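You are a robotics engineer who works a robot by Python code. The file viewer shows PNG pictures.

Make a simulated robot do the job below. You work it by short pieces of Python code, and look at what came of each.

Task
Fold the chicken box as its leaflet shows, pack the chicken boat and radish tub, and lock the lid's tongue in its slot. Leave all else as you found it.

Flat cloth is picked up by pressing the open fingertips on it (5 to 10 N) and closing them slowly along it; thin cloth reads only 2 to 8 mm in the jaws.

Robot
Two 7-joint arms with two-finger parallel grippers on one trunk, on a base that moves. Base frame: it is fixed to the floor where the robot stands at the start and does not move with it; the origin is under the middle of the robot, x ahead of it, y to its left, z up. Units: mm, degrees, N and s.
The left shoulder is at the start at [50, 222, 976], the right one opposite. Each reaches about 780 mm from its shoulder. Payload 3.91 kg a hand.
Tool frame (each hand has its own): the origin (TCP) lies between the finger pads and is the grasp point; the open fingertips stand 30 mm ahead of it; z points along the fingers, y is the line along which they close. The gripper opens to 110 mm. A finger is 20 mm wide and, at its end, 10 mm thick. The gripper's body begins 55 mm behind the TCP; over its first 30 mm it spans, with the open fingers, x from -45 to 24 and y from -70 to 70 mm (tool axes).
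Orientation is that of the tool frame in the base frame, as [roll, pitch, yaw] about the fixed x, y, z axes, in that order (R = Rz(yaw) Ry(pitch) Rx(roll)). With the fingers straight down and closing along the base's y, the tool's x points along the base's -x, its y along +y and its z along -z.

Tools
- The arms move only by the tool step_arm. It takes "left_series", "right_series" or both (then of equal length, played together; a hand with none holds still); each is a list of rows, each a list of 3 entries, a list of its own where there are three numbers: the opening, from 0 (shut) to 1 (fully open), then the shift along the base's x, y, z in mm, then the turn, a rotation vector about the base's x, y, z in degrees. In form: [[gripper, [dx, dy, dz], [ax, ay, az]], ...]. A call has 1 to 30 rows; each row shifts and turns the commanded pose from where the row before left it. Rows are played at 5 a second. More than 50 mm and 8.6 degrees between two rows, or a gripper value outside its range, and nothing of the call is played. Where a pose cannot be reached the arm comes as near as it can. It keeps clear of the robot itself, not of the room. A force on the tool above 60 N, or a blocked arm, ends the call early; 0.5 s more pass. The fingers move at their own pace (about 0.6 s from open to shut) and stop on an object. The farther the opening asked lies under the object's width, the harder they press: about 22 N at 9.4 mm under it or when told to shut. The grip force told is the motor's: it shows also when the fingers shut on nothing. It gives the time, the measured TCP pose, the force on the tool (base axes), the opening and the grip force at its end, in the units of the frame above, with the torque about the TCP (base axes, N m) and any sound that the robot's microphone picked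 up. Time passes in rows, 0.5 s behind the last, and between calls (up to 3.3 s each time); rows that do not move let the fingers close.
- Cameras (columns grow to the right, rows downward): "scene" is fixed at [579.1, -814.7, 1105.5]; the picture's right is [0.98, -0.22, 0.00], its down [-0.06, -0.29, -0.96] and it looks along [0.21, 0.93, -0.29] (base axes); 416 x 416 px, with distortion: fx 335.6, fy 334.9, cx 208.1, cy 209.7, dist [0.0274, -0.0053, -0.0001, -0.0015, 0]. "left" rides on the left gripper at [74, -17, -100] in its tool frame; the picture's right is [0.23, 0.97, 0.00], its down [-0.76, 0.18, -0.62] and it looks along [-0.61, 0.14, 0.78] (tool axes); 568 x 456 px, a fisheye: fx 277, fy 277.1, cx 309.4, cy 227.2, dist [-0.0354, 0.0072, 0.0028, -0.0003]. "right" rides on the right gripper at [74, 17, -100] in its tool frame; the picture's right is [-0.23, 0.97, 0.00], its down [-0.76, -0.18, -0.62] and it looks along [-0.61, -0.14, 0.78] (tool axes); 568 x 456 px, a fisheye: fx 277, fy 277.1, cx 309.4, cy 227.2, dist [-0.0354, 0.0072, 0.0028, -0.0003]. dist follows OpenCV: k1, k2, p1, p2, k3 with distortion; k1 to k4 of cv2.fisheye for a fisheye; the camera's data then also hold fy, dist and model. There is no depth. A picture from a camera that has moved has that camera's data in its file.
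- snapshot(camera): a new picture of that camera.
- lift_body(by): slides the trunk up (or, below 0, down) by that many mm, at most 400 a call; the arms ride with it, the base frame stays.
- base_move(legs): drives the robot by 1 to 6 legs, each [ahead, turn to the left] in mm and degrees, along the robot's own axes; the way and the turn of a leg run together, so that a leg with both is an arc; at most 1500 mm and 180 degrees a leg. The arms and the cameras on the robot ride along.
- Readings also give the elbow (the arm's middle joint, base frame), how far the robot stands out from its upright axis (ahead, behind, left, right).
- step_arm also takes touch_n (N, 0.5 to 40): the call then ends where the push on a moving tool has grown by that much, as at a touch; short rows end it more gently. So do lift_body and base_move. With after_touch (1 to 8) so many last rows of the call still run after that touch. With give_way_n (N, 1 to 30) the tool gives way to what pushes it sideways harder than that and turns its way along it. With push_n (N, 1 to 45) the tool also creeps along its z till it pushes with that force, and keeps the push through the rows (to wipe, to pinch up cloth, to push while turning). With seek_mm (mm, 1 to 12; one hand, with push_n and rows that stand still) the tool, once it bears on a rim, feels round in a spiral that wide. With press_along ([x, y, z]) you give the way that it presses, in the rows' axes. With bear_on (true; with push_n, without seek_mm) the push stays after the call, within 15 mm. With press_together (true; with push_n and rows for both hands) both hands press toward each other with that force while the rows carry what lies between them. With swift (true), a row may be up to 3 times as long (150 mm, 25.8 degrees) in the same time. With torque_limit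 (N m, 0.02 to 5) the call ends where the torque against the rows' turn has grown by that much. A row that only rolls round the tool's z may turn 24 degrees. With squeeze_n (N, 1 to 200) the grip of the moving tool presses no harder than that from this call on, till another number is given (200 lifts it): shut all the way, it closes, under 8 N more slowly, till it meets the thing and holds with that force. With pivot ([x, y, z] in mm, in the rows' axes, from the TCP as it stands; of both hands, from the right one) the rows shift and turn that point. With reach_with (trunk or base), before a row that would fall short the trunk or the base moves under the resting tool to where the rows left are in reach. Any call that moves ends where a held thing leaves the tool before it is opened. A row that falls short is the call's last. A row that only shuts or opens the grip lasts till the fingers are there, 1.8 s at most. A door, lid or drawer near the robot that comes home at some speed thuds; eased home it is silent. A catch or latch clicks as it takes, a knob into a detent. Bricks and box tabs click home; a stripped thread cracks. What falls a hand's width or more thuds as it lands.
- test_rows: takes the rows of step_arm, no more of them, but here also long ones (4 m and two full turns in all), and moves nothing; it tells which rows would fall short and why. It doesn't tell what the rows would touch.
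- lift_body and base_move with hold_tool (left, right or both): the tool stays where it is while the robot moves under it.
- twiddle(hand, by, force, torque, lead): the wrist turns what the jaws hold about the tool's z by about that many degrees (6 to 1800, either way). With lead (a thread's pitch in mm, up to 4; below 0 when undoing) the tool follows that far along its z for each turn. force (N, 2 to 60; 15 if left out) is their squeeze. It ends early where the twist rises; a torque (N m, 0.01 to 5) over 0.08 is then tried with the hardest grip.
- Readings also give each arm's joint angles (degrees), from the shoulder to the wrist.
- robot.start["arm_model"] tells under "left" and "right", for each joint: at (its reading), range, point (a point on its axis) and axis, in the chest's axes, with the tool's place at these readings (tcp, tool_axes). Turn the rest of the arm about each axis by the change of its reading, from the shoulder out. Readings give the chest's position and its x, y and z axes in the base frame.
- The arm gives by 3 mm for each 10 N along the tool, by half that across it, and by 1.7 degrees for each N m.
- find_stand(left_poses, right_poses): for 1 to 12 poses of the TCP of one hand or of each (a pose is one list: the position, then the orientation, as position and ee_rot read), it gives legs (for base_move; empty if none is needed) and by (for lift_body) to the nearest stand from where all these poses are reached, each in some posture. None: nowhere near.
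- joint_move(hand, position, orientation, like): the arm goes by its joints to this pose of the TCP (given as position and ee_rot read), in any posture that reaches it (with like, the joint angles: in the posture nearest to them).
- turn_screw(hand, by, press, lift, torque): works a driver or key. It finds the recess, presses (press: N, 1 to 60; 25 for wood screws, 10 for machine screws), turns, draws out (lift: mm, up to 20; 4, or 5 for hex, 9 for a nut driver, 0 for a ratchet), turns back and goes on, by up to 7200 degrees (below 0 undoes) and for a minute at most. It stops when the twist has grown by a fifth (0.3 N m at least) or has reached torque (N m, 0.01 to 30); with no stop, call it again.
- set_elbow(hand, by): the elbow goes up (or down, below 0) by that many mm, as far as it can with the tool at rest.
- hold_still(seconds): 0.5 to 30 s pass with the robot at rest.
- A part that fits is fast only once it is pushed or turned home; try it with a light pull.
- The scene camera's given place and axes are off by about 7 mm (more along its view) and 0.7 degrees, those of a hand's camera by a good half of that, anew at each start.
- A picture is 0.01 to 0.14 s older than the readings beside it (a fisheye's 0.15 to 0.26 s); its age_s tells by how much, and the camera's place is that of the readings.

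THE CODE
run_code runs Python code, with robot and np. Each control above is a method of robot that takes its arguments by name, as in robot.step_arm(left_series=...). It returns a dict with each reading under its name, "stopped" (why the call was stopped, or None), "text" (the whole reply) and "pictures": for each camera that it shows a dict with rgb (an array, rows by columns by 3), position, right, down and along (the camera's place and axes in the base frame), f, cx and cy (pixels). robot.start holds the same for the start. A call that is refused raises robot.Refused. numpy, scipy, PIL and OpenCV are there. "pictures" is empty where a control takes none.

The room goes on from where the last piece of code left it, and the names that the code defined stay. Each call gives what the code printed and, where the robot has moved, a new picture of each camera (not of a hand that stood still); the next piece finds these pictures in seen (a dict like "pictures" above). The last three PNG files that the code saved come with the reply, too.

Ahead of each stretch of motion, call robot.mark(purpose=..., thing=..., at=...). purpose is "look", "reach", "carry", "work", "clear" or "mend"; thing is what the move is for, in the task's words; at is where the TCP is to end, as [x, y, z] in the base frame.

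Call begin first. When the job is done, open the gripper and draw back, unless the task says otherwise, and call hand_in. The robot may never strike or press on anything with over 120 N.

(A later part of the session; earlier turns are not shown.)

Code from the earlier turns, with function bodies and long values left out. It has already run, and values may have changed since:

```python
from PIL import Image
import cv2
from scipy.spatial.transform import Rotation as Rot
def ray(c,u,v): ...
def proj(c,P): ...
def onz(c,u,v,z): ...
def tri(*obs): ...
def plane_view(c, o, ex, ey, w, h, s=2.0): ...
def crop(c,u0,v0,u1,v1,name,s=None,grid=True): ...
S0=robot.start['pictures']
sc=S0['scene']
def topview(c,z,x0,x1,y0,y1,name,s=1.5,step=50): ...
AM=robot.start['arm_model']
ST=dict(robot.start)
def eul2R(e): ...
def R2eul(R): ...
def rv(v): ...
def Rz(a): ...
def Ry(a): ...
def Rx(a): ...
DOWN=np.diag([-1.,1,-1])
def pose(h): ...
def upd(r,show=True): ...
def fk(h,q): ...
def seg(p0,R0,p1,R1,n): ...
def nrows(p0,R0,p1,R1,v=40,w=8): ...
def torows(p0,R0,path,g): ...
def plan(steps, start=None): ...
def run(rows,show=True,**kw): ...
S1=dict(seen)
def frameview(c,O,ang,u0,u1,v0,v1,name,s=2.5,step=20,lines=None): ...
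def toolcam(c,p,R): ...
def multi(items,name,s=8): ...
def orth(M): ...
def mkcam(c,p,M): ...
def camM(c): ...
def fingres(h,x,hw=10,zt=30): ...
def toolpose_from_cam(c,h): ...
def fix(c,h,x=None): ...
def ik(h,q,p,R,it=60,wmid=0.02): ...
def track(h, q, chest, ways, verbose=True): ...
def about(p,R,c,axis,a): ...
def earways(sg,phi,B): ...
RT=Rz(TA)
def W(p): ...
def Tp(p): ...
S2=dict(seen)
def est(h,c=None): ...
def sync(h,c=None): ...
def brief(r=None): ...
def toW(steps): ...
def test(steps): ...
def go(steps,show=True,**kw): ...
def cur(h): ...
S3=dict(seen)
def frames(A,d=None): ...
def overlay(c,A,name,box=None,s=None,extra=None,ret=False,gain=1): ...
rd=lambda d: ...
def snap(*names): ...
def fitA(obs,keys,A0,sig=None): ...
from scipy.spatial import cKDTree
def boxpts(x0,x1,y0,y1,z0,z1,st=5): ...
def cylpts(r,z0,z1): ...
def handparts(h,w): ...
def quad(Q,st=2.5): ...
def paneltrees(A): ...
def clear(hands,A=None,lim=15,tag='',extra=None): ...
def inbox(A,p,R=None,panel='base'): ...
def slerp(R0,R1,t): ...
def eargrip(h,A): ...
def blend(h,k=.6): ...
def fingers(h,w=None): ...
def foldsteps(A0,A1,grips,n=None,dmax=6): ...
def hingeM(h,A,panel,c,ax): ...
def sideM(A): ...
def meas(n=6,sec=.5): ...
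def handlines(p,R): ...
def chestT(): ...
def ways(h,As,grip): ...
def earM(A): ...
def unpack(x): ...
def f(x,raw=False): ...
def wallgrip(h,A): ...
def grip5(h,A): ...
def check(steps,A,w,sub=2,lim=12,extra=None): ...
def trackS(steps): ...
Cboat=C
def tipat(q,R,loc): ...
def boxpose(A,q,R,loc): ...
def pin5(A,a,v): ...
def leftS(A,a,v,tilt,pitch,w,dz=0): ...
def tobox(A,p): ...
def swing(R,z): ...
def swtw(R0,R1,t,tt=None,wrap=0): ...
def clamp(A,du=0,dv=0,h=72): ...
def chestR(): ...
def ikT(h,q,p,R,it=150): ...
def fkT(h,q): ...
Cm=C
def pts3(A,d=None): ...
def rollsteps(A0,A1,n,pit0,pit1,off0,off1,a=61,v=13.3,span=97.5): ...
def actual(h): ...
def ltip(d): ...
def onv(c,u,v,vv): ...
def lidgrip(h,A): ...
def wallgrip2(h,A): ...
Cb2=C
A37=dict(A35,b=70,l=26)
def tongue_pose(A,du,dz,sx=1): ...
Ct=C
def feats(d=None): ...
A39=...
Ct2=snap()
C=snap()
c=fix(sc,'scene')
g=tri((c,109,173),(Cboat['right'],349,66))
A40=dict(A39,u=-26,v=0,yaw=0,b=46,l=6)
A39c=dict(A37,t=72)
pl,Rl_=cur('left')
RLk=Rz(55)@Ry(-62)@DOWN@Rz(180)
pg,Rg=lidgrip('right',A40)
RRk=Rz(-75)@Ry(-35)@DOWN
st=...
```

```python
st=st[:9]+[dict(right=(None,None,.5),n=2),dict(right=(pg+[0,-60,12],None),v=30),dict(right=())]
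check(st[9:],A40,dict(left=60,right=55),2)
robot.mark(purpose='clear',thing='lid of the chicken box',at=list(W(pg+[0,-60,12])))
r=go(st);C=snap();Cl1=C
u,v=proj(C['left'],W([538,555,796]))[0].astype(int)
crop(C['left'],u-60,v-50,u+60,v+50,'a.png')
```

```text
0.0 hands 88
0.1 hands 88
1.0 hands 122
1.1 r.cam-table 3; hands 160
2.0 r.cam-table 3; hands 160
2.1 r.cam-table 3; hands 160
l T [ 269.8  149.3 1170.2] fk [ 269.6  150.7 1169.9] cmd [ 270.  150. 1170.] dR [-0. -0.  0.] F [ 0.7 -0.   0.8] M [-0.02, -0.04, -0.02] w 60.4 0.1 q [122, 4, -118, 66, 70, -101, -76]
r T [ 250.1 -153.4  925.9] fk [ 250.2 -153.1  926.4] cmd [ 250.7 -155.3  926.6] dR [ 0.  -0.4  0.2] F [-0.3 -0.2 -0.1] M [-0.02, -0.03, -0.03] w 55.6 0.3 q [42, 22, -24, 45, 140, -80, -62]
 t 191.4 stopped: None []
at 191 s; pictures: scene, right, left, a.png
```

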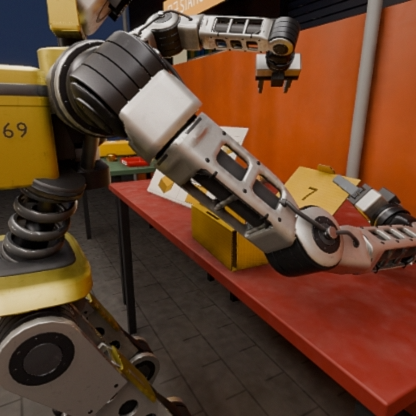

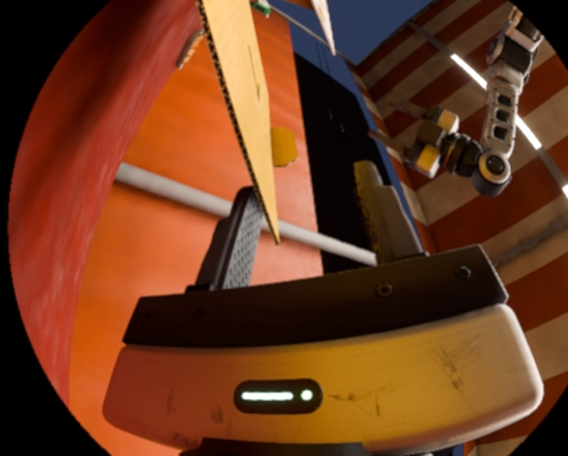

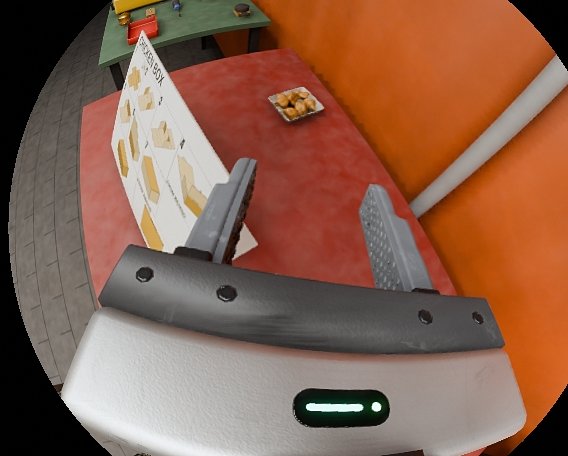

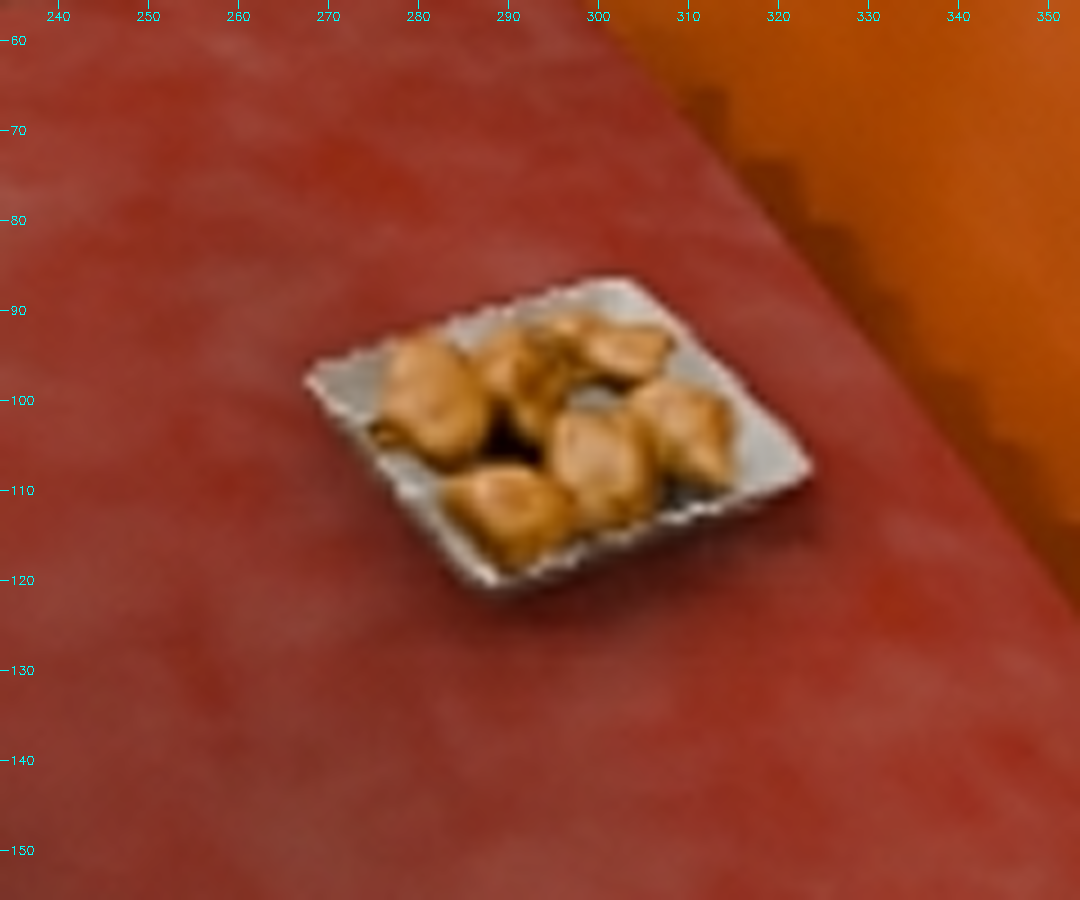

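```python
import time
C=snap()
crop(C['left'],240,60,360,150,'a.png')
Image.fromarray(cv2.resize(C['left']['rgb'],None,fx=2,fy=2,interpolation=cv2.INTER_CUBIC)).save('b.png')
Image.fromarray(cv2.resize(C['scene']['rgb'],None,fx=3,fy=3,interpolation=cv2.INTER_CUBIC)).save('c.png')
for z in (800,805,810,815):
    P=np.array([Tp(onz(C['left'],u,v,z)) for u,v in [(267.5,97.5),(303,86.5),(324,107.5),(288,121)]])
    print(z,P.round(0)[:,:2].tolist(),np.linalg.norm(P-np.roll(P,1,0),axis=1).round(0))
```

```text
800 [[485.0, 606.0], [597.0, 621.0], [610.0, 526.0], [496.0, 509.0]] [ 98. 114.  96. 115.]
805 [[482.0, 601.0], [593.0, 616.0], [606.0, 522.0], [493.0, 505.0]] [ 97. 113.  95. 113.]
810 [[479.0, 596.0], [590.0, 611.0], [602.0, 517.0], [491.0, 501.0]] [ 96. 111.  94. 112.]
815 [[476.0, 591.0], [586.0, 605.0], [598.0, 513.0], [488.0, 497.0]] [ 95. 110.  93. 111.]
at 191 s; pictures: a.png, b.png, c.png
```

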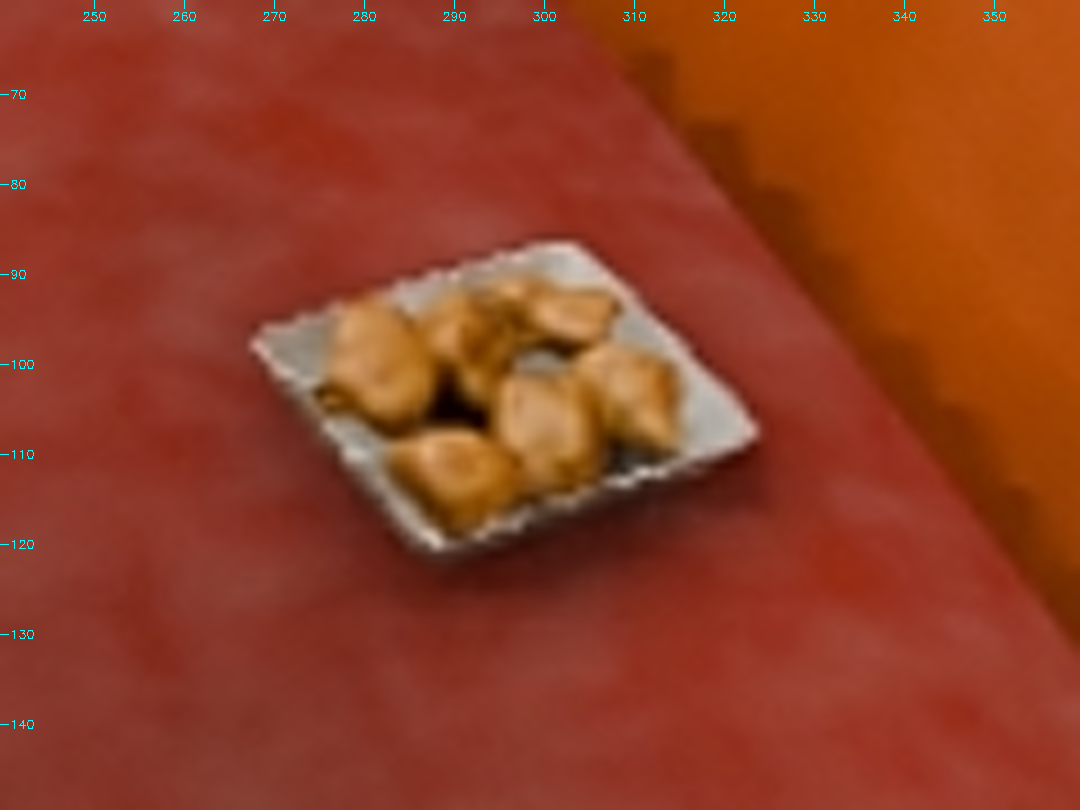

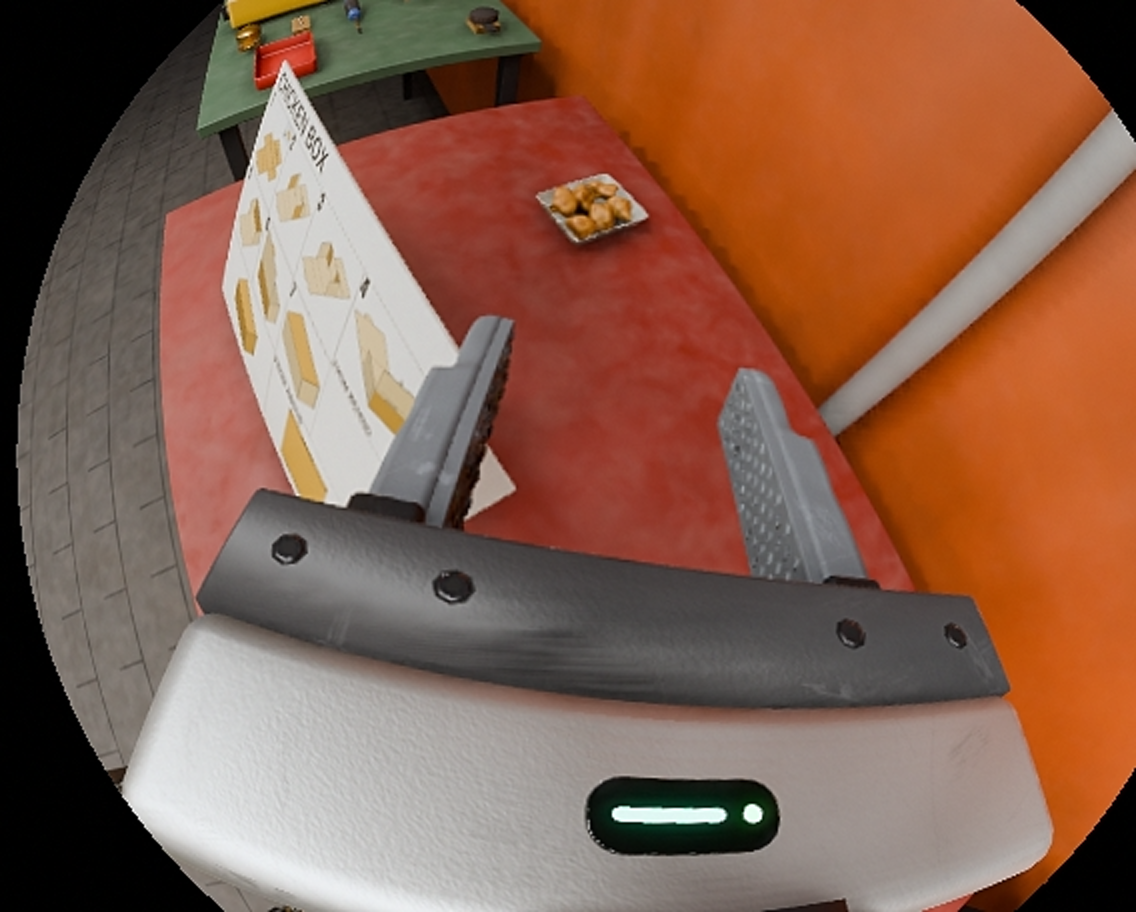

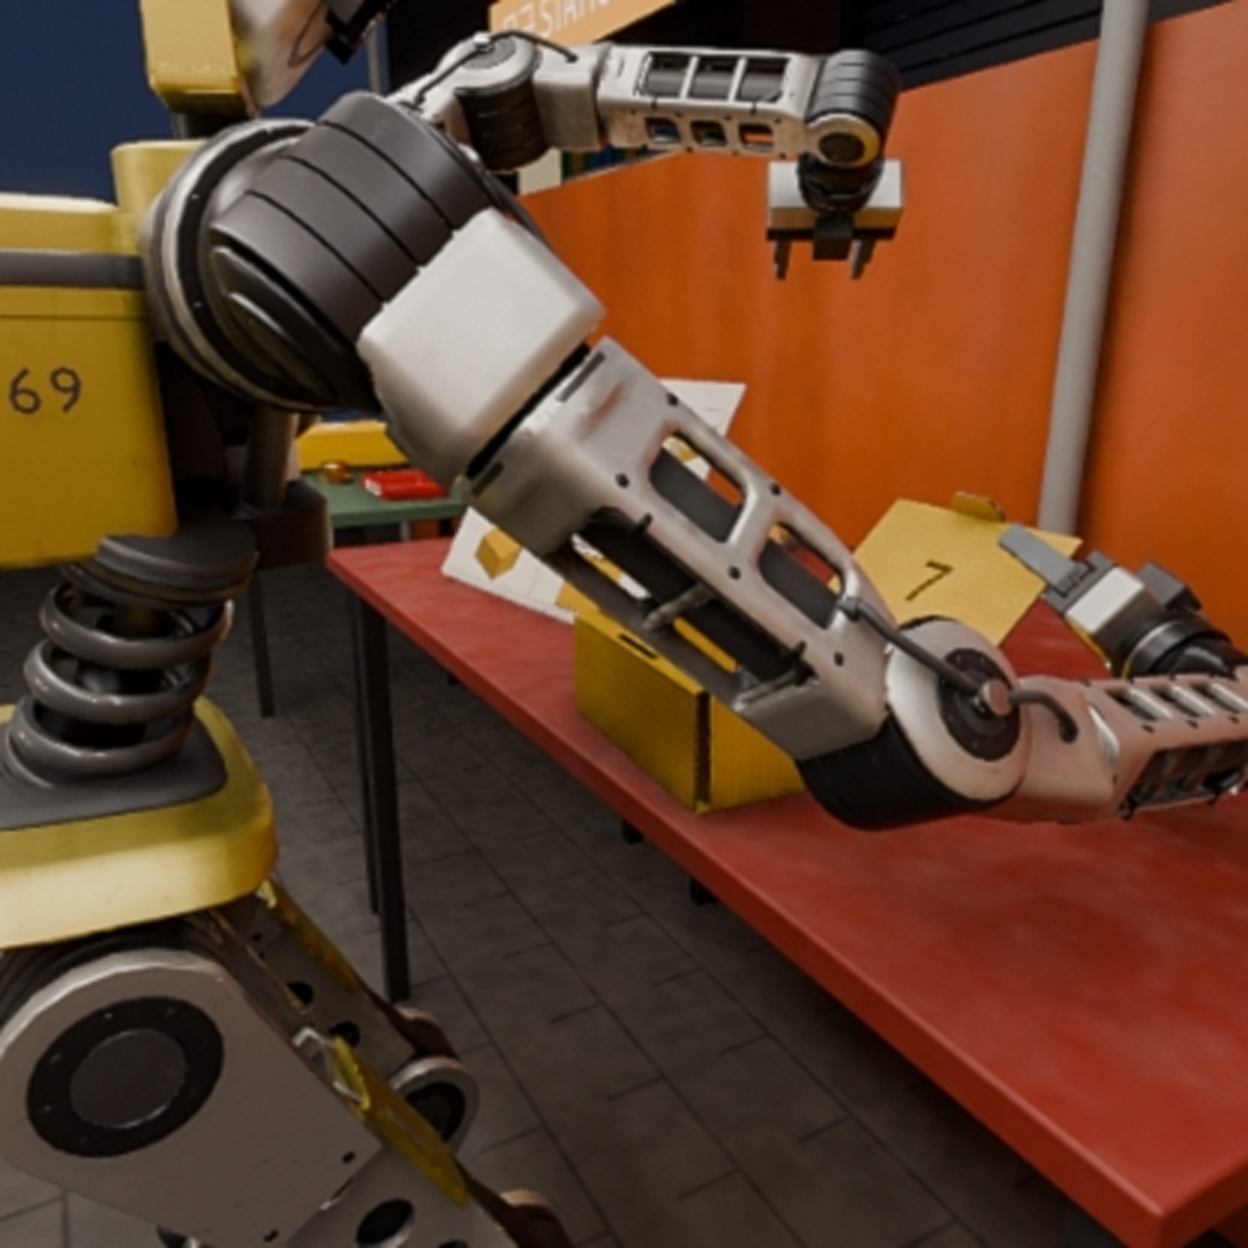

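```python
print({k:v for k,v in ST.items() if k not in('pictures','text')})
print(ST.get('text'))
def pose6(p,R): 
    return list(map(float,W(np.array(p,float))))+list(map(float,Rot.from_matrix(RT@R).as_euler('xyz',degrees=True)))
for h in ('left','right'):
  for pitch in (0,20,40,60):
    for flip in (0,180):
        R=Rz(8)@Ry(-pitch)@DOWN@Rz(flip)
        try:
            r=robot.find_stand(**{h+'_poses':[pose6((540,556,812),R)]})
            print(h,pitch,flip,R[:,2].round(2),r['text'])
        except Exception as e: print(h,pitch,flip,e)
print(AM['left']['range'],AM['right']['range'])
```

```text
{'stopped': None, 'clock': 191.4, 'left_position': [982.9, 117.5, 1170.2], 'left_ee_rot': [179.9, -62.0, 72.6], 'left_force': [0.7, 0.2, 0.8], 'left_torque': [-0.01, -0.05, -0.02], 'left_grip_width': 60.4, 'left_gripper_force': 0.1, 'left_joint angles': [122.3, 4.0, -117.6, 66.3, 69.9, -101.3, -76.1], 'left_elbow': [684.1, 106.4, 1279.5], 'right_position': [1055.2, -177.1, 925.9], 'right_ee_rot': [66.0, 48.1, 166.8], 'right_force': [-0.2, -0.3, -0.1], 'right_torque': [-0.01, -0.03, -0.03], 'right_grip_width': 55.6, 'right_gripper_force': 0.3, 'right_joint angles': [41.7, 22.2, -24.4, 45.1, 140.3, -79.8, -62.2], 'right_elbow': [798.8, -435.9, 930.4], 'trunk travel left (down, up)': [-370.0, 112.0], 'robot x, y, heading': [459.1, -200.2, 18.0], 'stands out': [644.0, 293.0, 297.0, 393.0], 'chest position': [461.7, -201.3, 1127.9], 'chest axes': [[0.952, 0.3061, 0.0], [-0.3061, 0.952, 0.0], [0.0001, 0.0, 1.0]], 'arm_model': {'left': {'at': [89.84, 31.61, -63.83, 107.59, -81.74, 114.84, -102.25], 'range': [[-66.0, 170.0], [-23.0, 147.0], [-147.0, 147.0], [2.0, 144.0], [-164.0, 164.0], [-115.0, 115.0], [-172.0, 172.0]], 'point': [[50.0, 157.8, 0.0], [50.0, 222.2, 0.0], [126.0,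 269.0, -0.2], [312.9, 362.9, 8.1], [349.7, 286.6, 49.4], [387.3, 112.8, 131.6], [387.3, 112.9, 76.6]], 'axis': [[0.0, -1.0, 0.0], [0.0028, 0.0, 1.0], [-0.8516, -0.5241, 0.0024], [0.2286, -0.3756, -0.8981], [-0.1921, 0.887, -0.4199], [0.9773, 0.2118, 0.0002], [-0.0002, -0.0002, 1.0]], 'slides': [False, False, False, False, False, False, False], 'tcp': [387.3, 112.9, -58.4], 'tool_axes': [[-1.0, 0.0003, -0.0002], [0.0003, 1.0, 0.0002], [0.0002, 0.0002, -1.0]]}, 'right': {'at': [95.85, 42.57, -67.41, 100.28, 99.76, -115.17, 60.75], 'range': [[-66.0, 170.0], [-23.0, 147.0], [-147.0, 147.0], [2.0, 144.0], [-164.0, 164.0], [-115.0, 115.0], [-172.0, 172.0]], 'point': [[50.0, -157.8, 0.0], [50.0, -222.2, 0.0], [115.4, -282.6, 6.7], [279.7, -410.0, 31.3], [336.9, -348.1, 73.5], [423.5, -193.4, 156.8], [423.5, -193.4, 101.8]], 'axis': [[0.0, -1.0, 0.0], [0.102, 0.0, -0.9948], [0.7326, -0.6765, 0.0751], [-0.3527, -0.2829, 0.8919], [0.4421, 0.7897, 0.4253], [0.8726, -0.4885, 0.0], [0.0001, 0.0001, -1.0]], 'slides': [False, False, False, False, False, False, False], 'tcp': [423.5, -193.4, -33.2], 'tool_axes': [[-1.0, -0.0001, -0.0001], [-0.0001, 1.0, 0.0001], [0.0001, 0.0001, -1.0]]}}, "left joints allow a turn about the tool's z of": [90.0, -250.0], "right joints allow a turn about the tool's z of": [240.0, -110.0], 'stopped in row 8 (right hand)': "the force on the tool changed by as much as was asked; the commanded pose now lies on the row's line, as far along as the tool got", 'left_mean force': [0.08, 0.2, -0.21], 'right_mean force': [-0.16, 0.4, -0.12], 'stopped in row 6 (left hand)': "the force on the tool changed by as much as was asked; the commanded pose now lies on the row's line, as far along as the tool got", 'heard': 'click, click'}
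clock: 191.4
left_position: [982.9, 117.5, 1170.2]
left_ee_rot: [179.9, -62.0, 72.6]
left_force: [0.7, 0.2, 0.8]
left_torque: [-0.01, -0.05, -0.02]
left_grip_width: 60.4
left_gripper_force: 0.1
left_joint angles: [122.3, 4.0, -117.6, 66.3, 69.9, -101.3, -76.1]
left_elbow: [684.1, 106.4, 1279.5]
right_position: [1055.2, -177.1, 925.9]
right_ee_rot: [66.0, 48.1, 166.8]
right_force: [-0.2, -0.3, -0.1]
right_torque: [-0.01, -0.03, -0.03]
right_grip_width: 55.6
right_gripper_force: 0.3
right_joint angles: [41.7, 22.2, -24.4, 45.1, 140.3, -79.8, -62.2]
right_elbow: [798.8, -435.9, 930.4]
left joints allow a turn about the tool's z of: [90.0, -250.0]
right joints allow a turn about the tool's z of: [240.0, -110.0]
trunk travel left (down, up): [-370.0, 112.0]
robot x, y, heading: [459.1, -200.2, 18.0]
stands out: [644.0, 293.0, 297.0, 393.0]
chest position: [461.7, -201.3, 1127.9]
chest axes: [[0.952, 0.3061, 0.0], [-0.3061, 0.952, 0.0], [0.0001, 0.0, 1.0]]
left 0 0 [ 0.  0. -1.] legs: None
by: None
left 0 180 [ 0.  0. -1.] legs: None
by: None
left 20 0 [ 0.3  0.1 -0.9] legs: [[0.0, 80.5], [456.2, 0.0], [0.0, -140.5]]
by: -100.0
left 20 180 [ 0.3  0.1 -0.9] legs: [[0.0, 80.5], [456.2, 0.0], [0.0, -140.5]]
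by: -100.0
left 40 0 [ 0.6  0.1 -0.8] legs: [[0.0, 78.7], [382.4, 0.0], [0.0, -138.7]]
by: -100.0
left 40 180 [ 0.6  0.1 -0.8] legs: [[0.0, 78.7], [382.4, 0.0], [0.0, -138.7]]
by: -100.0
left 60 0 [ 0.9  0.1 -0.5] legs: [[0.0, 76.0], [309.2, 0.0], [0.0, -106.0]]
by: -200.0
left 60 180 [ 0.9  0.1 -0.5] legs: [[0.0, 76.0], [309.2, 0.0], [0.0, -106.0]]
by: -200.0
right 0 0 [ 0.  0. -1.] legs: None
by: None
right 0 180 [ 0.  0. -1.] legs: None
by: None
right 20 0 [ 0.3  0.1 -0.9] legs: [[0.0, 81.9], [530.3, 0.0], [0.0, -21.9]]
by: -100.0
right 20 180 [ 0.3  0.1 -0.9] legs: [[0.0, 81.9], [530.3, 0.0], [0.0, -21.9]]
by: -100.0
right 40 0 [ 0.6  0.1 -0.8] legs: [[0.0, 81.9], [530.3, 0.0], [0.0, -21.9]]
by: -100.0
right 40 180 [ 0.6  0.1 -0.8] legs: [[0.0, 81.9], [530.3, 0.0], [0.0, -21.9]]
by: -100.0
right 60 0 [ 0.9  0.1 -0.5] legs: [[0.0, 78.7], [382.4, 0.0], [0.0, -18.7]]
by: -200.0
right 60 180 [ 0.9  0.1 -0.5] legs: [[0.0, 78.7], [382.4, 0.0], [0.0, -18.7]]
by: -200.0
[[-66.0, 170.0], [-23.0, 147.0], [-147.0, 147.0], [2.0, 144.0], [-164.0, 164.0], [-115.0, 115.0], [-172.0, 172.0]] [[-66.0, 170.0], [-23.0, 147.0], [-147.0, 147.0], [2.0, 144.0], [-164.0, 164.0], [-115.0, 115.0], [-172.0, 172.0]]
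at 191 s; pictures: scene
```

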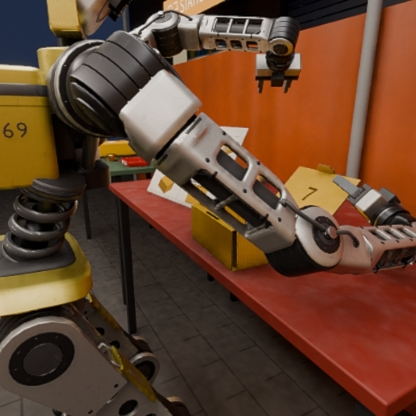

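```python
names=[k for k,v in globals().items() if isinstance(v,dict) and (('rgb' in v) or any(isinstance(x,dict) and 'rgb' in x for x in v.values()))]
print(names)
S0=fix(sc,'scene')
crop(S0,130,110,290,230,'a.png')
crop(C['left'],90,10,280,270,'b.png')
Image.fromarray(cv2.resize(S0['rgb'],None,fx=3,fy=3,interpolation=cv2.INTER_CUBIC)).save('c.png')
```

```text
['seen', 'S0', 'sc', 'S1', 'L', 'Rr', 'tcL', 'tcR', 'tc', 'S', 'S2', 'S3', 'C', 'C7', 'raw', 'Cboat', 'Cm', 's2c', 'Cb2', 'Ct', 'Ct2', 'c', 'Cl1']
at 191 s; pictures: a.png, b.png, c.png
```

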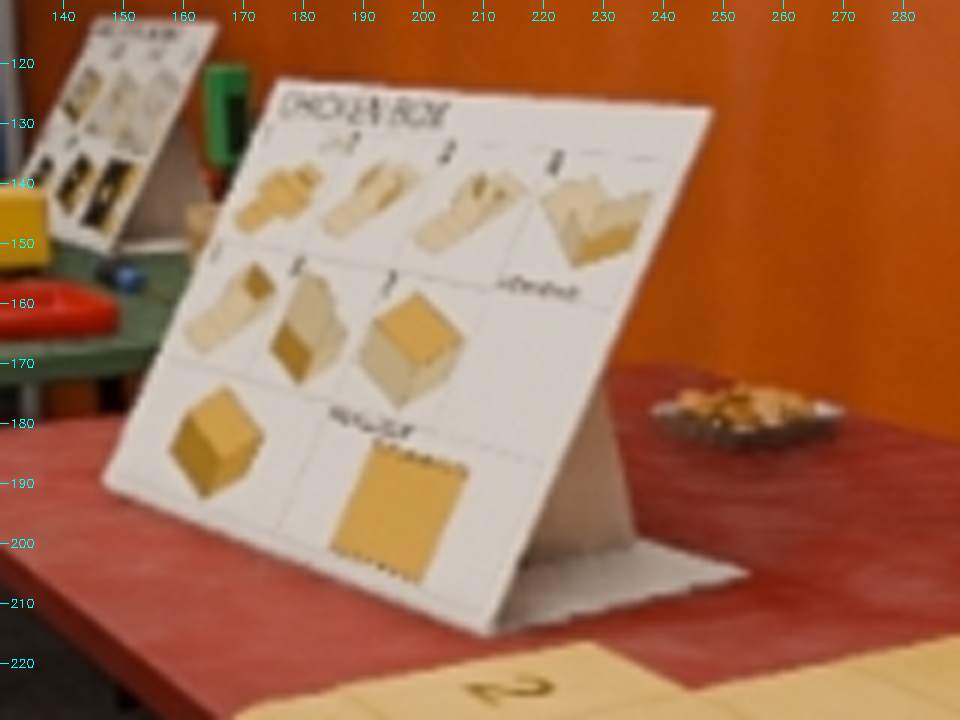

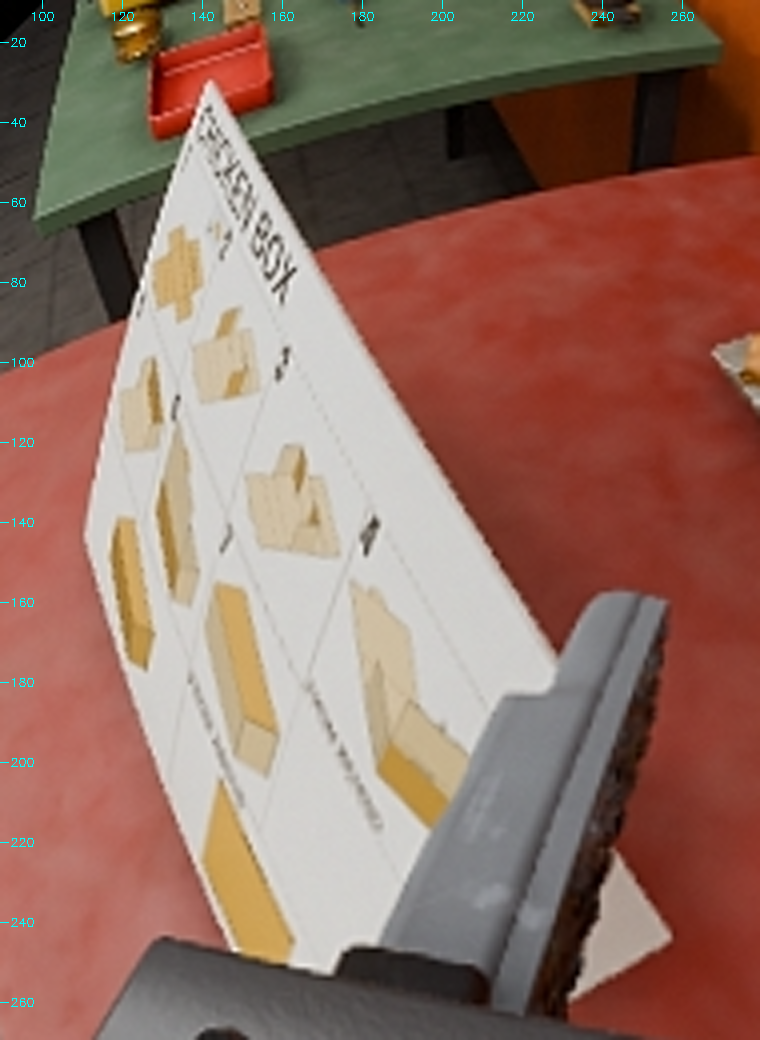

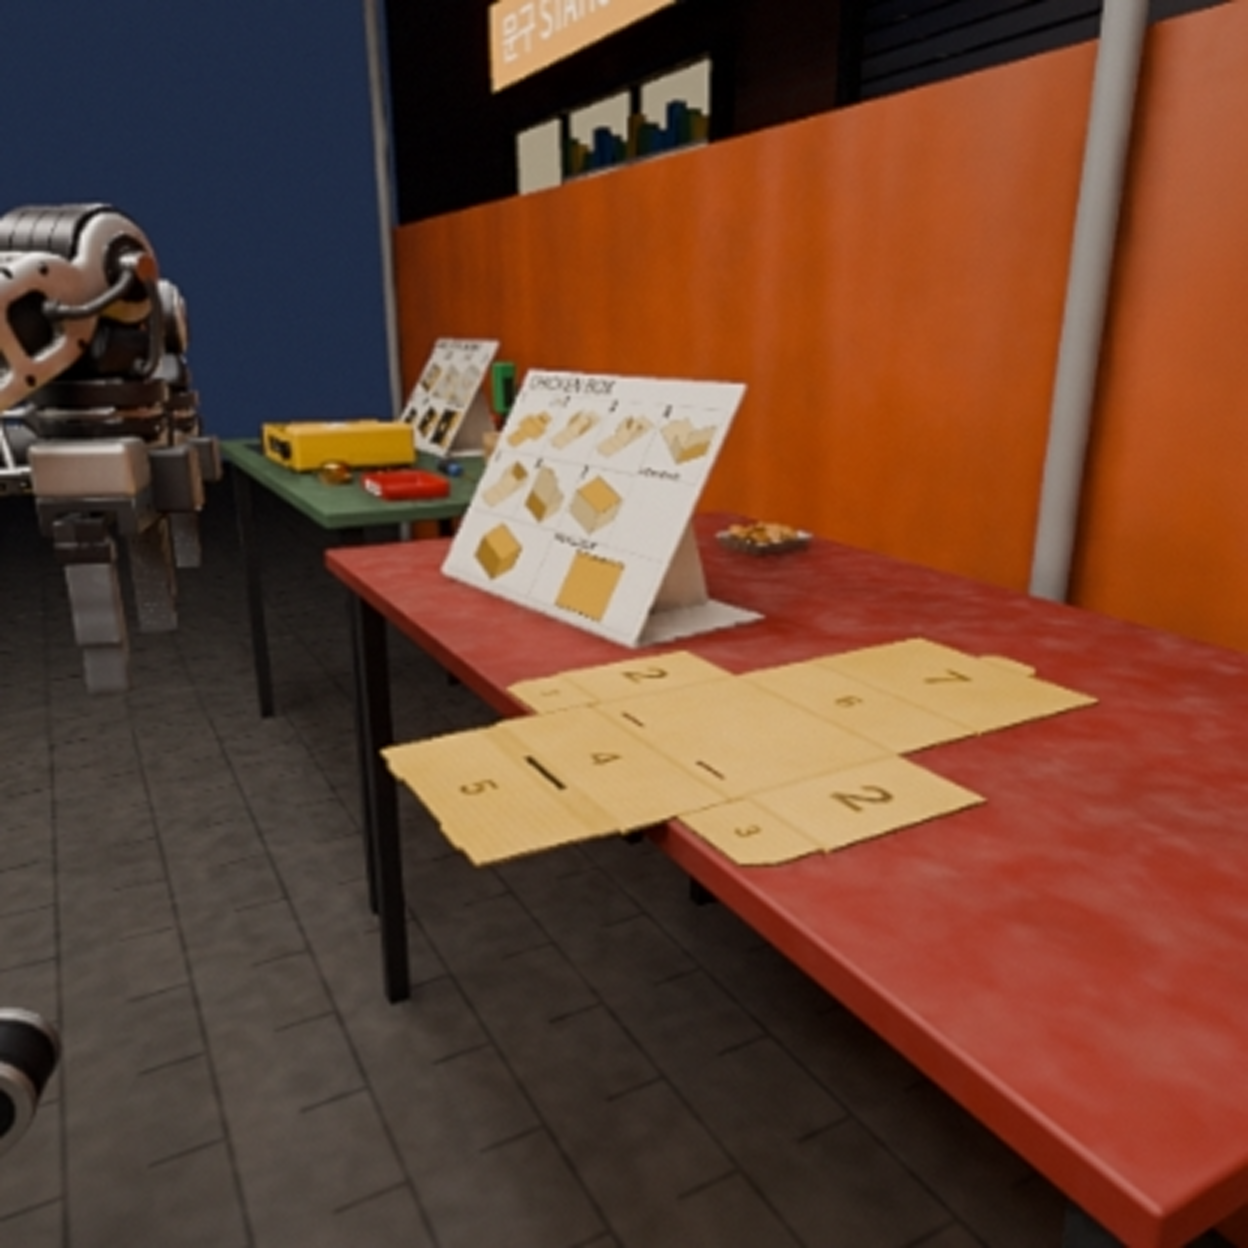

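```python
from scipy.optimize import least_squares, minimize
def leaf(x):
    u,v,yaw,tilt,w,hh,dp=x
    a=Rz(yaw)@np.array([0,1,0.]);n=Rz(yaw)@np.array([1,0,0.]);up=n*np.sin(np.radians(tilt))+np.array([0,0,1.])*np.cos(np.radians(tilt))
    br=np.array([u,v,782.]);return dict(br=br,bl=br+a*w,tr=br+up*hh,tl=br+a*w+up*hh,pr=br+n*dp,pl=br+n*dp+a*w)
obs=[(S0,'br',211.5,215),(S0,'bl',146.7,190.3),(S0,'tl',175.8,122.6),(S0,'tr',248,127.5),(S0,'pr',254,205),
     (C['left'],'tl',141.7,29.5),(C['left'],'bl',110.5,143.5),(C['left'],'pr',257.5,243.5)]
def res(x):
    P=leaf(x);r=[proj(c,W(P[k]))[0]-[u,v] for c,k,u,v in obs]
    e=proj(C['left'],[W(P['tl']+(P['tr']-P['tl'])*t) for t in np.linspace(0,1,2000)])
    r.append([np.linalg.norm(e-[228,175.5],axis=1).min()])
    return np.concatenate(r)
s=least_squares(res,[120,237,8,28,420,297,170]);XL=s.x;print(XL.round(1),s.fun.round(1));LF=leaf(XL);print({k:v.round(0).tolist() for k,v in LF.items()})
crop(S0,230,165,280,195,'a.png')
def boatpts(x):
    u,v,yaw,L_,W_,z=x
    return np.array([np.array([u,v,z])+Rz(yaw)@np.array([a*L_/2,b*W_/2,0]) for a,b in[(-1,1),(1,1),(1,-1),(-1,-1)]])
def res(x):
    P=[W(p) for p in boatpts(x)]
    r=[(proj(C['left'],P)-[(267.3,97.5),(302.8,86.3),(324,107.6),(288,120.8)]).ravel(),proj(S0,P[0])[0]-[238,177.3],proj(S0,P[2])[0]-[270.3,178]]
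    return np.concatenate(r)
s=least_squares(res,[540,555,8,112,96,808]);XB=s.x;print(XB.round(1),s.fun.round(1))
print(proj(S0,[W(p) for p in boatpts(XB)]).round(1))
```

```text
[121.3 237.3   7.6  29.8 419.8 299.6 190.5] [-0.7 -0.5  0.1 -0.7  0.1  0.  -0.  -0.  -0.  -0.8 -0.4  0.3  0.3 -0.   0.2  0.5  0.3]
{'br': [121.0, 237.0, 782.0], 'bl': [66.0, 653.0, 782.0], 'tr': [269.0, 257.0, 1042.0], 'tl': [214.0, 673.0, 1042.0], 'pr': [310.0, 262.0, 782.0], 'pl': [255.0, 679.0, 782.0]}
[548.8 569.1   7.6 114.   97.3 796.8] [ 0.1  0.1 -0.2  0.2 -0.1  0.  -0.  -0.3 -0.3  0.2  0.6 -0.2]
[[237.7 177.5]
 [255.4 174.5]
 [270.9 177.8]
 [253.  181. ]]
at 191 s; pictures: a.png
```

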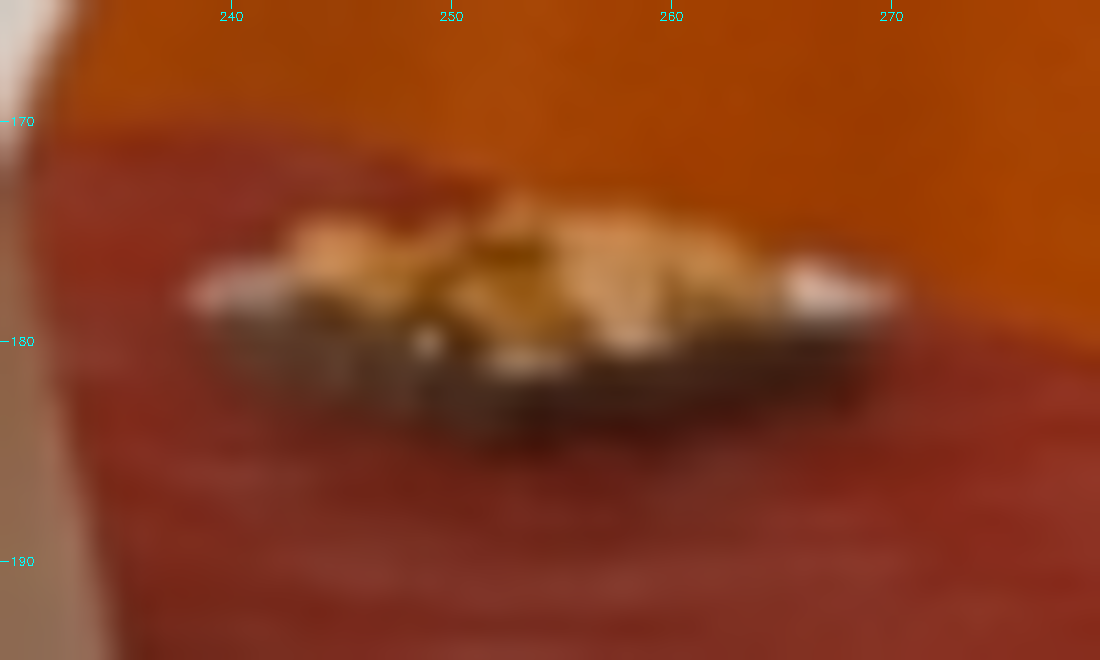

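```python
LT=cKDTree(np.array([LF['br']+(LF['bl']-LF['br'])*a+(LF['tr']-LF['br'])*b for a in np.linspace(0,1,85) for b in np.linspace(0,1,61)]))
HP={h:np.vstack(list(handparts(h,110).values()))[::5] for h in('left','right')}
def armclear(h,q,chest,hd,tree=None):
    tree=tree or LT
    Ac=Rz(hd);p,R,pts,ax=fk(h,q);P=pts@Ac.T+chest
    t=np.linspace(0,1,15)[:,None]
    up=tree.query(P[1]+(P[3]-P[1])*t)[0].min()-52;el=tree.query(P[3])[0]-65;fa=tree.query(P[3]+(P[5]-P[3])*t)[0].min()-52
    hn=tree.query((HP[h]@R.T+p)@Ac.T+chest)[0].min()
    return np.array([up,el,fa,hn]),P
def best(h,chest,hd,p,R,seeds):
    Ac=Rz(hd);pc=Ac.T@(np.array(p)-chest);Rc=Ac.T@R;rg=np.array(AM[h]['range']);out=[]
    sh=np.array([50,222*(1 if h=='left' else -1),0]);d=np.linalg.norm(pc-Rc[:,2]*190-sh)
    if d>584: return d,[]
    for q0 in seeds:
        q,ep,er,_=ik(h,q0,pc,Rc,it=80,wmid=0.0)
        if ep<1 and er<.5:
            c,P=armclear(h,q,chest,hd);out.append((c.min(),c,q,P[3]))
    return d,sorted(out,key=lambda o:-o[0])
rng=np.random.default_rng(0)
seeds=[np.array([rng.uniform(20,130),rng.uniform(20,80),rng.uniform(-147,-60),40,rng.uniform(-150,150),rng.uniform(-90,90),rng.uniform(-100,100)]) for _ in range(14)]
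t0=time.time()
for h,sg in(('right',1),):
  for ua,va,hd in[(-245,450,60),(-245,450,80),(-215,450,60),(-215,450,80)]:
    for cz in(1130,1180,1230):
      for pitch in(15,25,35):
        R=Rz(7.6)@Ry(-pitch)@DOWN@Rz(180);p=np.array([545,568,797.])-R[:,2]*18
        d,o=best(h,np.array([ua,va,cz]),hd*sg,p,R,seeds)
        print(h,ua,va,hd,cz,pitch,'d %.0f'%d,(o[0][1].round(0).tolist(),o[0][2].round(0).tolist(),o[0][3].round(0).tolist(),'worst %.0f'%o[-1][0]) if o else '')
print(time.time()-t0)
```

```text
right -245 450 60 1130 15 d 565 ([31.0, 21.0, 31.0, 204.0], [94.0, 53.0, -147.0, 40.0, -51.0, 48.0, 30.0], [266.0, 432.0, 1125.0], 'worst -60')
right -245 450 60 1130 25 d 536 ([46.0, 36.0, 40.0, 170.0], [100.0, 58.0, -147.0, 56.0, -78.0, 37.0, 53.0], [270.0, 402.0, 1141.0], 'worst -63')
right -245 450 60 1130 35 d 512 ([48.0, 37.0, 33.0, 150.0], [101.0, 62.0, -147.0, 67.0, 72.0, -33.0, -100.0], [271.0, 384.0, 1143.0], 'worst -53')
right -245 450 60 1180 15 d 579 ([37.0, 24.0, 32.0, 204.0], [81.0, 47.0, -146.0, 28.0, -39.0, 46.0, 23.0], [257.0, 455.0, 1129.0], 'worst -50')
right -245 450 60 1180 25 d 551 ([66.0, 53.0, 50.0, 170.0], [89.0, 53.0, -147.0, 48.0, -68.0, 31.0, 49.0], [267.0, 427.0, 1159.0], 'worst -44')
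right -245 450 60 1180 35 d 530 ([71.0, 59.0, 45.0, 150.0], [90.0, 56.0, -147.0, 59.0, 74.0, -26.0, -95.0], [269.0, 412.0, 1164.0], 'worst -49')
right -245 450 60 1230 15 d 596 
right -245 450 60 1230 25 d 571 ([68.0, 55.0, 48.0, 170.0], [76.0, 47.0, -146.0, 35.0, -52.0, 27.0, 39.0], [254.0, 451.0, 1161.0], 'worst -44')
right -245 450 60 1230 35 d 552 ([81.0, 68.0, 47.0, 150.0], [79.0, 50.0, -147.0, 48.0, 81.0, -19.0, -96.0], [260.0, 440.0, 1174.0], 'worst -49')
right -245 450 80 1130 15 d 536 ([36.0, 27.0, 39.0, 204.0], [32.0, 92.0, -69.0, 56.0, -75.0, 49.0, 36.0], [278.0, 418.0, 1129.0], 'worst -49')
right -245 450 80 1130 25 d 506 ([85.0, 85.0, 73.0, 170.0], [-30.0, 107.0, -37.0, 69.0, 120.0, -21.0, -134.0], [275.0, 462.0, 1188.0], 'worst -63')
right -245 450 80 1130 35 d 482 ([97.0, 99.0, 65.0, 150.0], [-53.0, 121.0, -39.0, 77.0, 164.0, 4.0, -156.0], [262.0, 536.0, 1204.0], 'worst -62')
right -245 450 80 1180 15 d 550 ([73.0, 63.0, 69.0, 204.0], [92.0, 83.0, -147.0, 49.0, 125.0, -38.0, -151.0], [280.0, 456.0, 1165.0], 'worst -63')
right -245 450 80 1180 25 d 523 ([75.0, 64.0, 61.0, 170.0], [-9.0, 91.0, -39.0, 62.0, 91.0, -31.0, -125.0], [278.0, 422.0, 1168.0], 'worst -53')
right -245 450 80 1180 35 d 501 ([82.0, 71.0, 55.0, 150.0], [16.0, 92.0, -69.0, 71.0, -122.0, 25.0, 90.0], [278.0, 418.0, 1175.0], 'worst -48')
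right -245 450 80 1230 15 d 569 ([86.0, 74.0, 76.0, 204.0], [66.0, 73.0, -141.0, 37.0, 153.0, -34.0, -165.0], [274.0, 495.0, 1176.0], 'worst -47')
right -245 450 80 1230 25 d 543 ([106.0, 94.0, 80.0, 170.0], [76.0, 78.0, -145.0, 52.0, 118.0, -18.0, -135.0], [279.0, 475.0, 1197.0], 'worst -50')
right -245 450 80 1230 35 d 524 ([109.0, 98.0, 69.0, 150.0], [78.0, 80.0, -147.0, 61.0, 54.0, -15.0, -72.0], [279.0, 466.0, 1200.0], 'worst -50')
right -215 450 60 1130 15 d 537 ([49.0, 50.0, 61.0, 204.0], [101.0, 58.0, -147.0, 55.0, -65.0, 45.0, 43.0], [300.0, 404.0, 1145.0], 'worst -47')
right -215 450 60 1130 25 d 509 ([53.0, 53.0, 60.0, 170.0], [104.0, 63.0, -147.0, 68.0, -91.0, 39.0, 65.0], [300.0, 379.0, 1150.0], 'worst -50')
right -215 450 60 1130 35 d 485 ([51.0, 50.0, 50.0, 150.0], [105.0, 65.0, -147.0, 76.0, 62.0, -38.0, -91.0], [300.0, 366.0, 1148.0], 'worst -62')
right -215 450 60 1180 15 d 552 ([73.0, 67.0, 75.0, 204.0], [90.0, 53.0, -147.0, 48.0, -56.0, 39.0, 38.0], [297.0, 428.0, 1164.0], 'worst -62')
right -215 450 60 1180 25 d 525 ([82.0, 77.0, 75.0, 170.0], [94.0, 58.0, -147.0, 61.0, -87.0, 31.0, 66.0], [300.0, 406.0, 1175.0], 'worst -53')
right -215 450 60 1180 35 d 504 ([81.0, 76.0, 65.0, 150.0], [94.0, 60.0, -147.0, 69.0, 60.0, -30.0, -83.0], [300.0, 396.0, 1174.0], 'worst -45')
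right -215 450 60 1230 15 d 570 ([81.0, 69.0, 74.0, 204.0], [78.0, 47.0, -145.0, 35.0, -43.0, 37.0, 30.0], [286.0, 451.0, 1169.0], 'worst -47')
right -215 450 60 1230 25 d 546 ([100.0, 89.0, 81.0, 170.0], [83.0, 52.0, -147.0, 51.0, -77.0, 25.0, 61.0], [293.0, 434.0, 1189.0], 'worst -49')
right -215 450 60 1230 35 d 527 ([102.0, 92.0, 70.0, 150.0], [83.0, 53.0, -147.0, 60.0, 60.0, -24.0, -77.0], [295.0, 426.0, 1191.0], 'worst -46')
right -215 450 80 1130 15 d 507 ([55.0, 60.0, 71.0, 204.0], [26.0, 98.0, -68.0, 68.0, -77.0, 44.0, 45.0], [305.0, 406.0, 1154.0], 'worst -49')
right -215 450 80 1130 25 d 478 ([99.0, 120.0, 98.0, 170.0], [-43.0, 119.0, -41.0, 79.0, 154.0, -8.0, -152.0], [292.0, 514.0, 1218.0], 'worst -49')
right -215 450 80 1130 35 d 455 ([100.0, 118.0, 81.0, 150.0], [-52.0, 126.0, -42.0, 86.0, 164.0, 10.0, -152.0], [282.0, 553.0, 1217.0], 'worst -56')
right -215 450 80 1180 15 d 522 ([79.0, 77.0, 85.0, 204.0], [27.0, 91.0, -72.0, 62.0, -77.0, 40.0, 44.0], [308.0, 420.0, 1171.0], 'worst -50')
right -215 450 80 1180 25 d 495 ([119.0, 130.0, 106.0, 170.0], [-59.0, 115.0, -28.0, 73.0, 155.0, -5.0, -151.0], [301.0, 521.0, 1225.0], 'worst -63')
right -215 450 80 1180 35 d 475 ([94.0, 94.0, 75.0, 150.0], [15.0, 95.0, -70.0, 80.0, -133.0, 28.0, 104.0], [307.0, 413.0, 1190.0], 'worst -56')
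right -215 450 80 1230 15 d 542 ([115.0, 110.0, 108.0, 204.0], [80.0, 80.0, -146.0, 53.0, 130.0, -28.0, -148.0], [309.0, 470.0, 1203.0], 'worst -55')
right -215 450 80 1230 25 d 517 ([120.0, 115.0, 99.0, 170.0], [85.0, 84.0, -147.0, 64.0, 87.0, -20.0, -109.0], [310.0, 450.0, 1209.0], 'worst -50')
right -215 450 80 1230 35 d 499 ([119.0, 114.0, 85.0, 150.0], [83.0, 85.0, -147.0, 71.0, 40.0, -22.0, -63.0], [310.0, 445.0, 1209.0], 'worst -47')
14.128007650375366
at 191 s; pictures: none, as the robot has not moved
```

```python
def ikfix(h,q0,pc,Rc,j,val):
    rg=np.array(AM[h]['range']);idx=[i for i in range(7) if i!=j]
    def f(x):
        q=np.insert(x,j,val);p,R,_,_=fk(h,q);return np.r_[(p-pc)/3,Rot.from_matrix(R@Rc.T).as_rotvec(degrees=True)]
    x0=np.clip(np.array(q0,float)[idx],rg[idx,0]+.1,rg[idx,1]-.1)
    s=least_squares(f,x0,bounds=(rg[idx,0],rg[idx,1]),max_nfev=40);return np.insert(s.x,j,val),np.linalg.norm(s.fun)
h='right'
for ua,va,hd in[(-240,470,65),(-240,470,80),(-240,400,80),(-220,470,70),(-220,470,80),(-220,470,90)]:
  for cz in(1200,1232):
    for pitch in(15,22):
        R=Rz(7.6)@Ry(-pitch)@DOWN@Rz(180);p=np.array([547,568,795.])-R[:,2]*20;ch=np.array([ua,va,cz]);Ac=Rz(hd);o=[]
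        q=[70,70,-140,45,-60,35,40]
        for j3 in(-140,-120,-100,-80):
            q,e=ikfix(h,q,Ac.T@(p-ch),Ac.T@R,2,j3);c,P=armclear(h,q,ch,hd)
            o.append('%d:%.0f%s'%(j3,c.min(),'!' if e>1 else ''))
            if j3==-120:qq=q
        print(ua,va,hd,cz,pitch,o,qq.round(0).tolist())
Image.fromarray(np.hstack([cv2.resize(x['rgb'],None,fx=1.5,fy=1.5,interpolation=cv2.INTER_CUBIC) for x in ([Ct] if 'rgb' in Ct else [v for k,v in Ct.items() if k!='scene'])])).save('a.png')
Image.fromarray(np.hstack([cv2.resize(x['rgb'],None,fx=1.5,fy=1.5,interpolation=cv2.INTER_CUBIC) for x in (robot.start['pictures']['left'],robot.start['pictures']['right'])])).save('b.png')
```

```text
-240 470 65 1200 15 ['-140:55', '-120:43', '-100:29', '-80:14'] [73.0, 63.0, -120.0, 38.0, -65.0, 44.0, 31.0]
-240 470 65 1200 22 ['-140:66', '-120:52', '-100:37', '-80:20'] [74.0, 67.0, -120.0, 50.0, -83.0, 36.0, 47.0]
-240 470 65 1232 15 ['-140:49', '-120:42', '-100:33', '-80:22'] [65.0, 56.0, -120.0, 27.0, -54.0, 42.0, 23.0]
-240 470 65 1232 22 ['-140:69', '-120:60', '-100:47', '-80:31'] [68.0, 62.0, -120.0, 43.0, -75.0, 32.0, 42.0]
-240 470 80 1200 15 ['-140:77', '-120:72', '-100:68', '-80:64'] [65.0, 85.0, -120.0, 49.0, -57.0, 36.0, 27.0]
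-240 470 80 1200 22 ['-140:77', '-120:76', '-100:75', '-80:74'] [66.0, 89.0, -120.0, 58.0, -76.0, 28.0, 45.0]
-240 470 80 1232 15 ['-140:84', '-120:79', '-100:73', '-80:66'] [55.0, 78.0, -120.0, 41.0, -42.0, 33.0, 20.0]
-240 470 80 1232 22 ['-140:87', '-120:83', '-100:80', '-80:77'] [57.0, 82.0, -120.0, 52.0, -63.0, 23.0, 39.0]
-240 400 80 1200 15 ['-140:61', '-120:52', '-100:44', '-80:34'] [67.0, 75.0, -120.0, 39.0, -58.0, 41.0, 31.0]
-240 400 80 1200 22 ['-140:71', '-120:64', '-100:55', '-80:47'] [69.0, 79.0, -120.0, 51.0, -77.0, 33.0, 49.0]
-240 400 80 1232 15 ['-140:56', '-120:51', '-100:44', '-80:36'] [58.0, 68.0, -120.0, 29.0, -44.0, 40.0, 24.0]
-240 400 80 1232 22 ['-140:74', '-120:69', '-100:63', '-80:53'] [61.0, 74.0, -120.0, 44.0, -66.0, 29.0, 43.0]
-220 470 70 1200 15 ['-140:83', '-120:70', '-100:58', '-80:46'] [74.0, 75.0, -120.0, 54.0, -75.0, 40.0, 41.0]
-220 470 70 1200 22 ['-140:85', '-120:74', '-100:63', '-80:52'] [75.0, 79.0, -120.0, 62.0, -93.0, 35.0, 57.0]
-220 470 70 1232 15 ['-140:93', '-120:81', '-100:69', '-80:56'] [67.0, 70.0, -120.0, 47.0, -66.0, 36.0, 36.0]
-220 470 70 1232 22 ['-140:93', '-120:86', '-100:76', '-80:63'] [68.0, 74.0, -120.0, 56.0, -87.0, 29.0, 55.0]
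-220 470 80 1200 15 ['-140:89', '-120:87', '-100:86', '-80:85'] [68.0, 89.0, -120.0, 58.0, -68.0, 35.0, 37.0]
-220 470 80 1200 22 ['-140:86', '-120:88', '-100:89', '-80:91'] [68.0, 92.0, -120.0, 66.0, -88.0, 29.0, 55.0]
-220 470 80 1232 15 ['-140:105', '-120:101', '-100:96', '-80:91'] [59.0, 83.0, -120.0, 51.0, -56.0, 30.0, 31.0]
-220 470 80 1232 22 ['-140:101', '-120:98', '-100:96', '-80:94'] [60.0, 86.0, -120.0, 60.0, -79.0, 22.0, 53.0]
-220 470 90 1200 15 ['-140:95', '-120:106', '-100:109', '-80:111'] [49.0, 97.0, -120.0, 58.0, -37.0, 27.0, 19.0]
-220 470 90 1200 22 ['-140:81', '-120:102', '-100:106', '-80:108'] [50.0, 99.0, -120.0, 66.0, -60.0, 17.0, 40.0]
-220 470 90 1232 15 ['-140:110', '-120:110', '-100:110', '-80:110'] [39.0, 89.0, -120.0, 51.0, -17.0, 24.0, 6.0]
-220 470 90 1232 22 ['-140:106', '-120:107', '-100:108', '-80:108'] [41.0, 92.0, -120.0, 60.0, -35.0, 12.0, 23.0]
at 191 s; pictures: a.png, b.png
```

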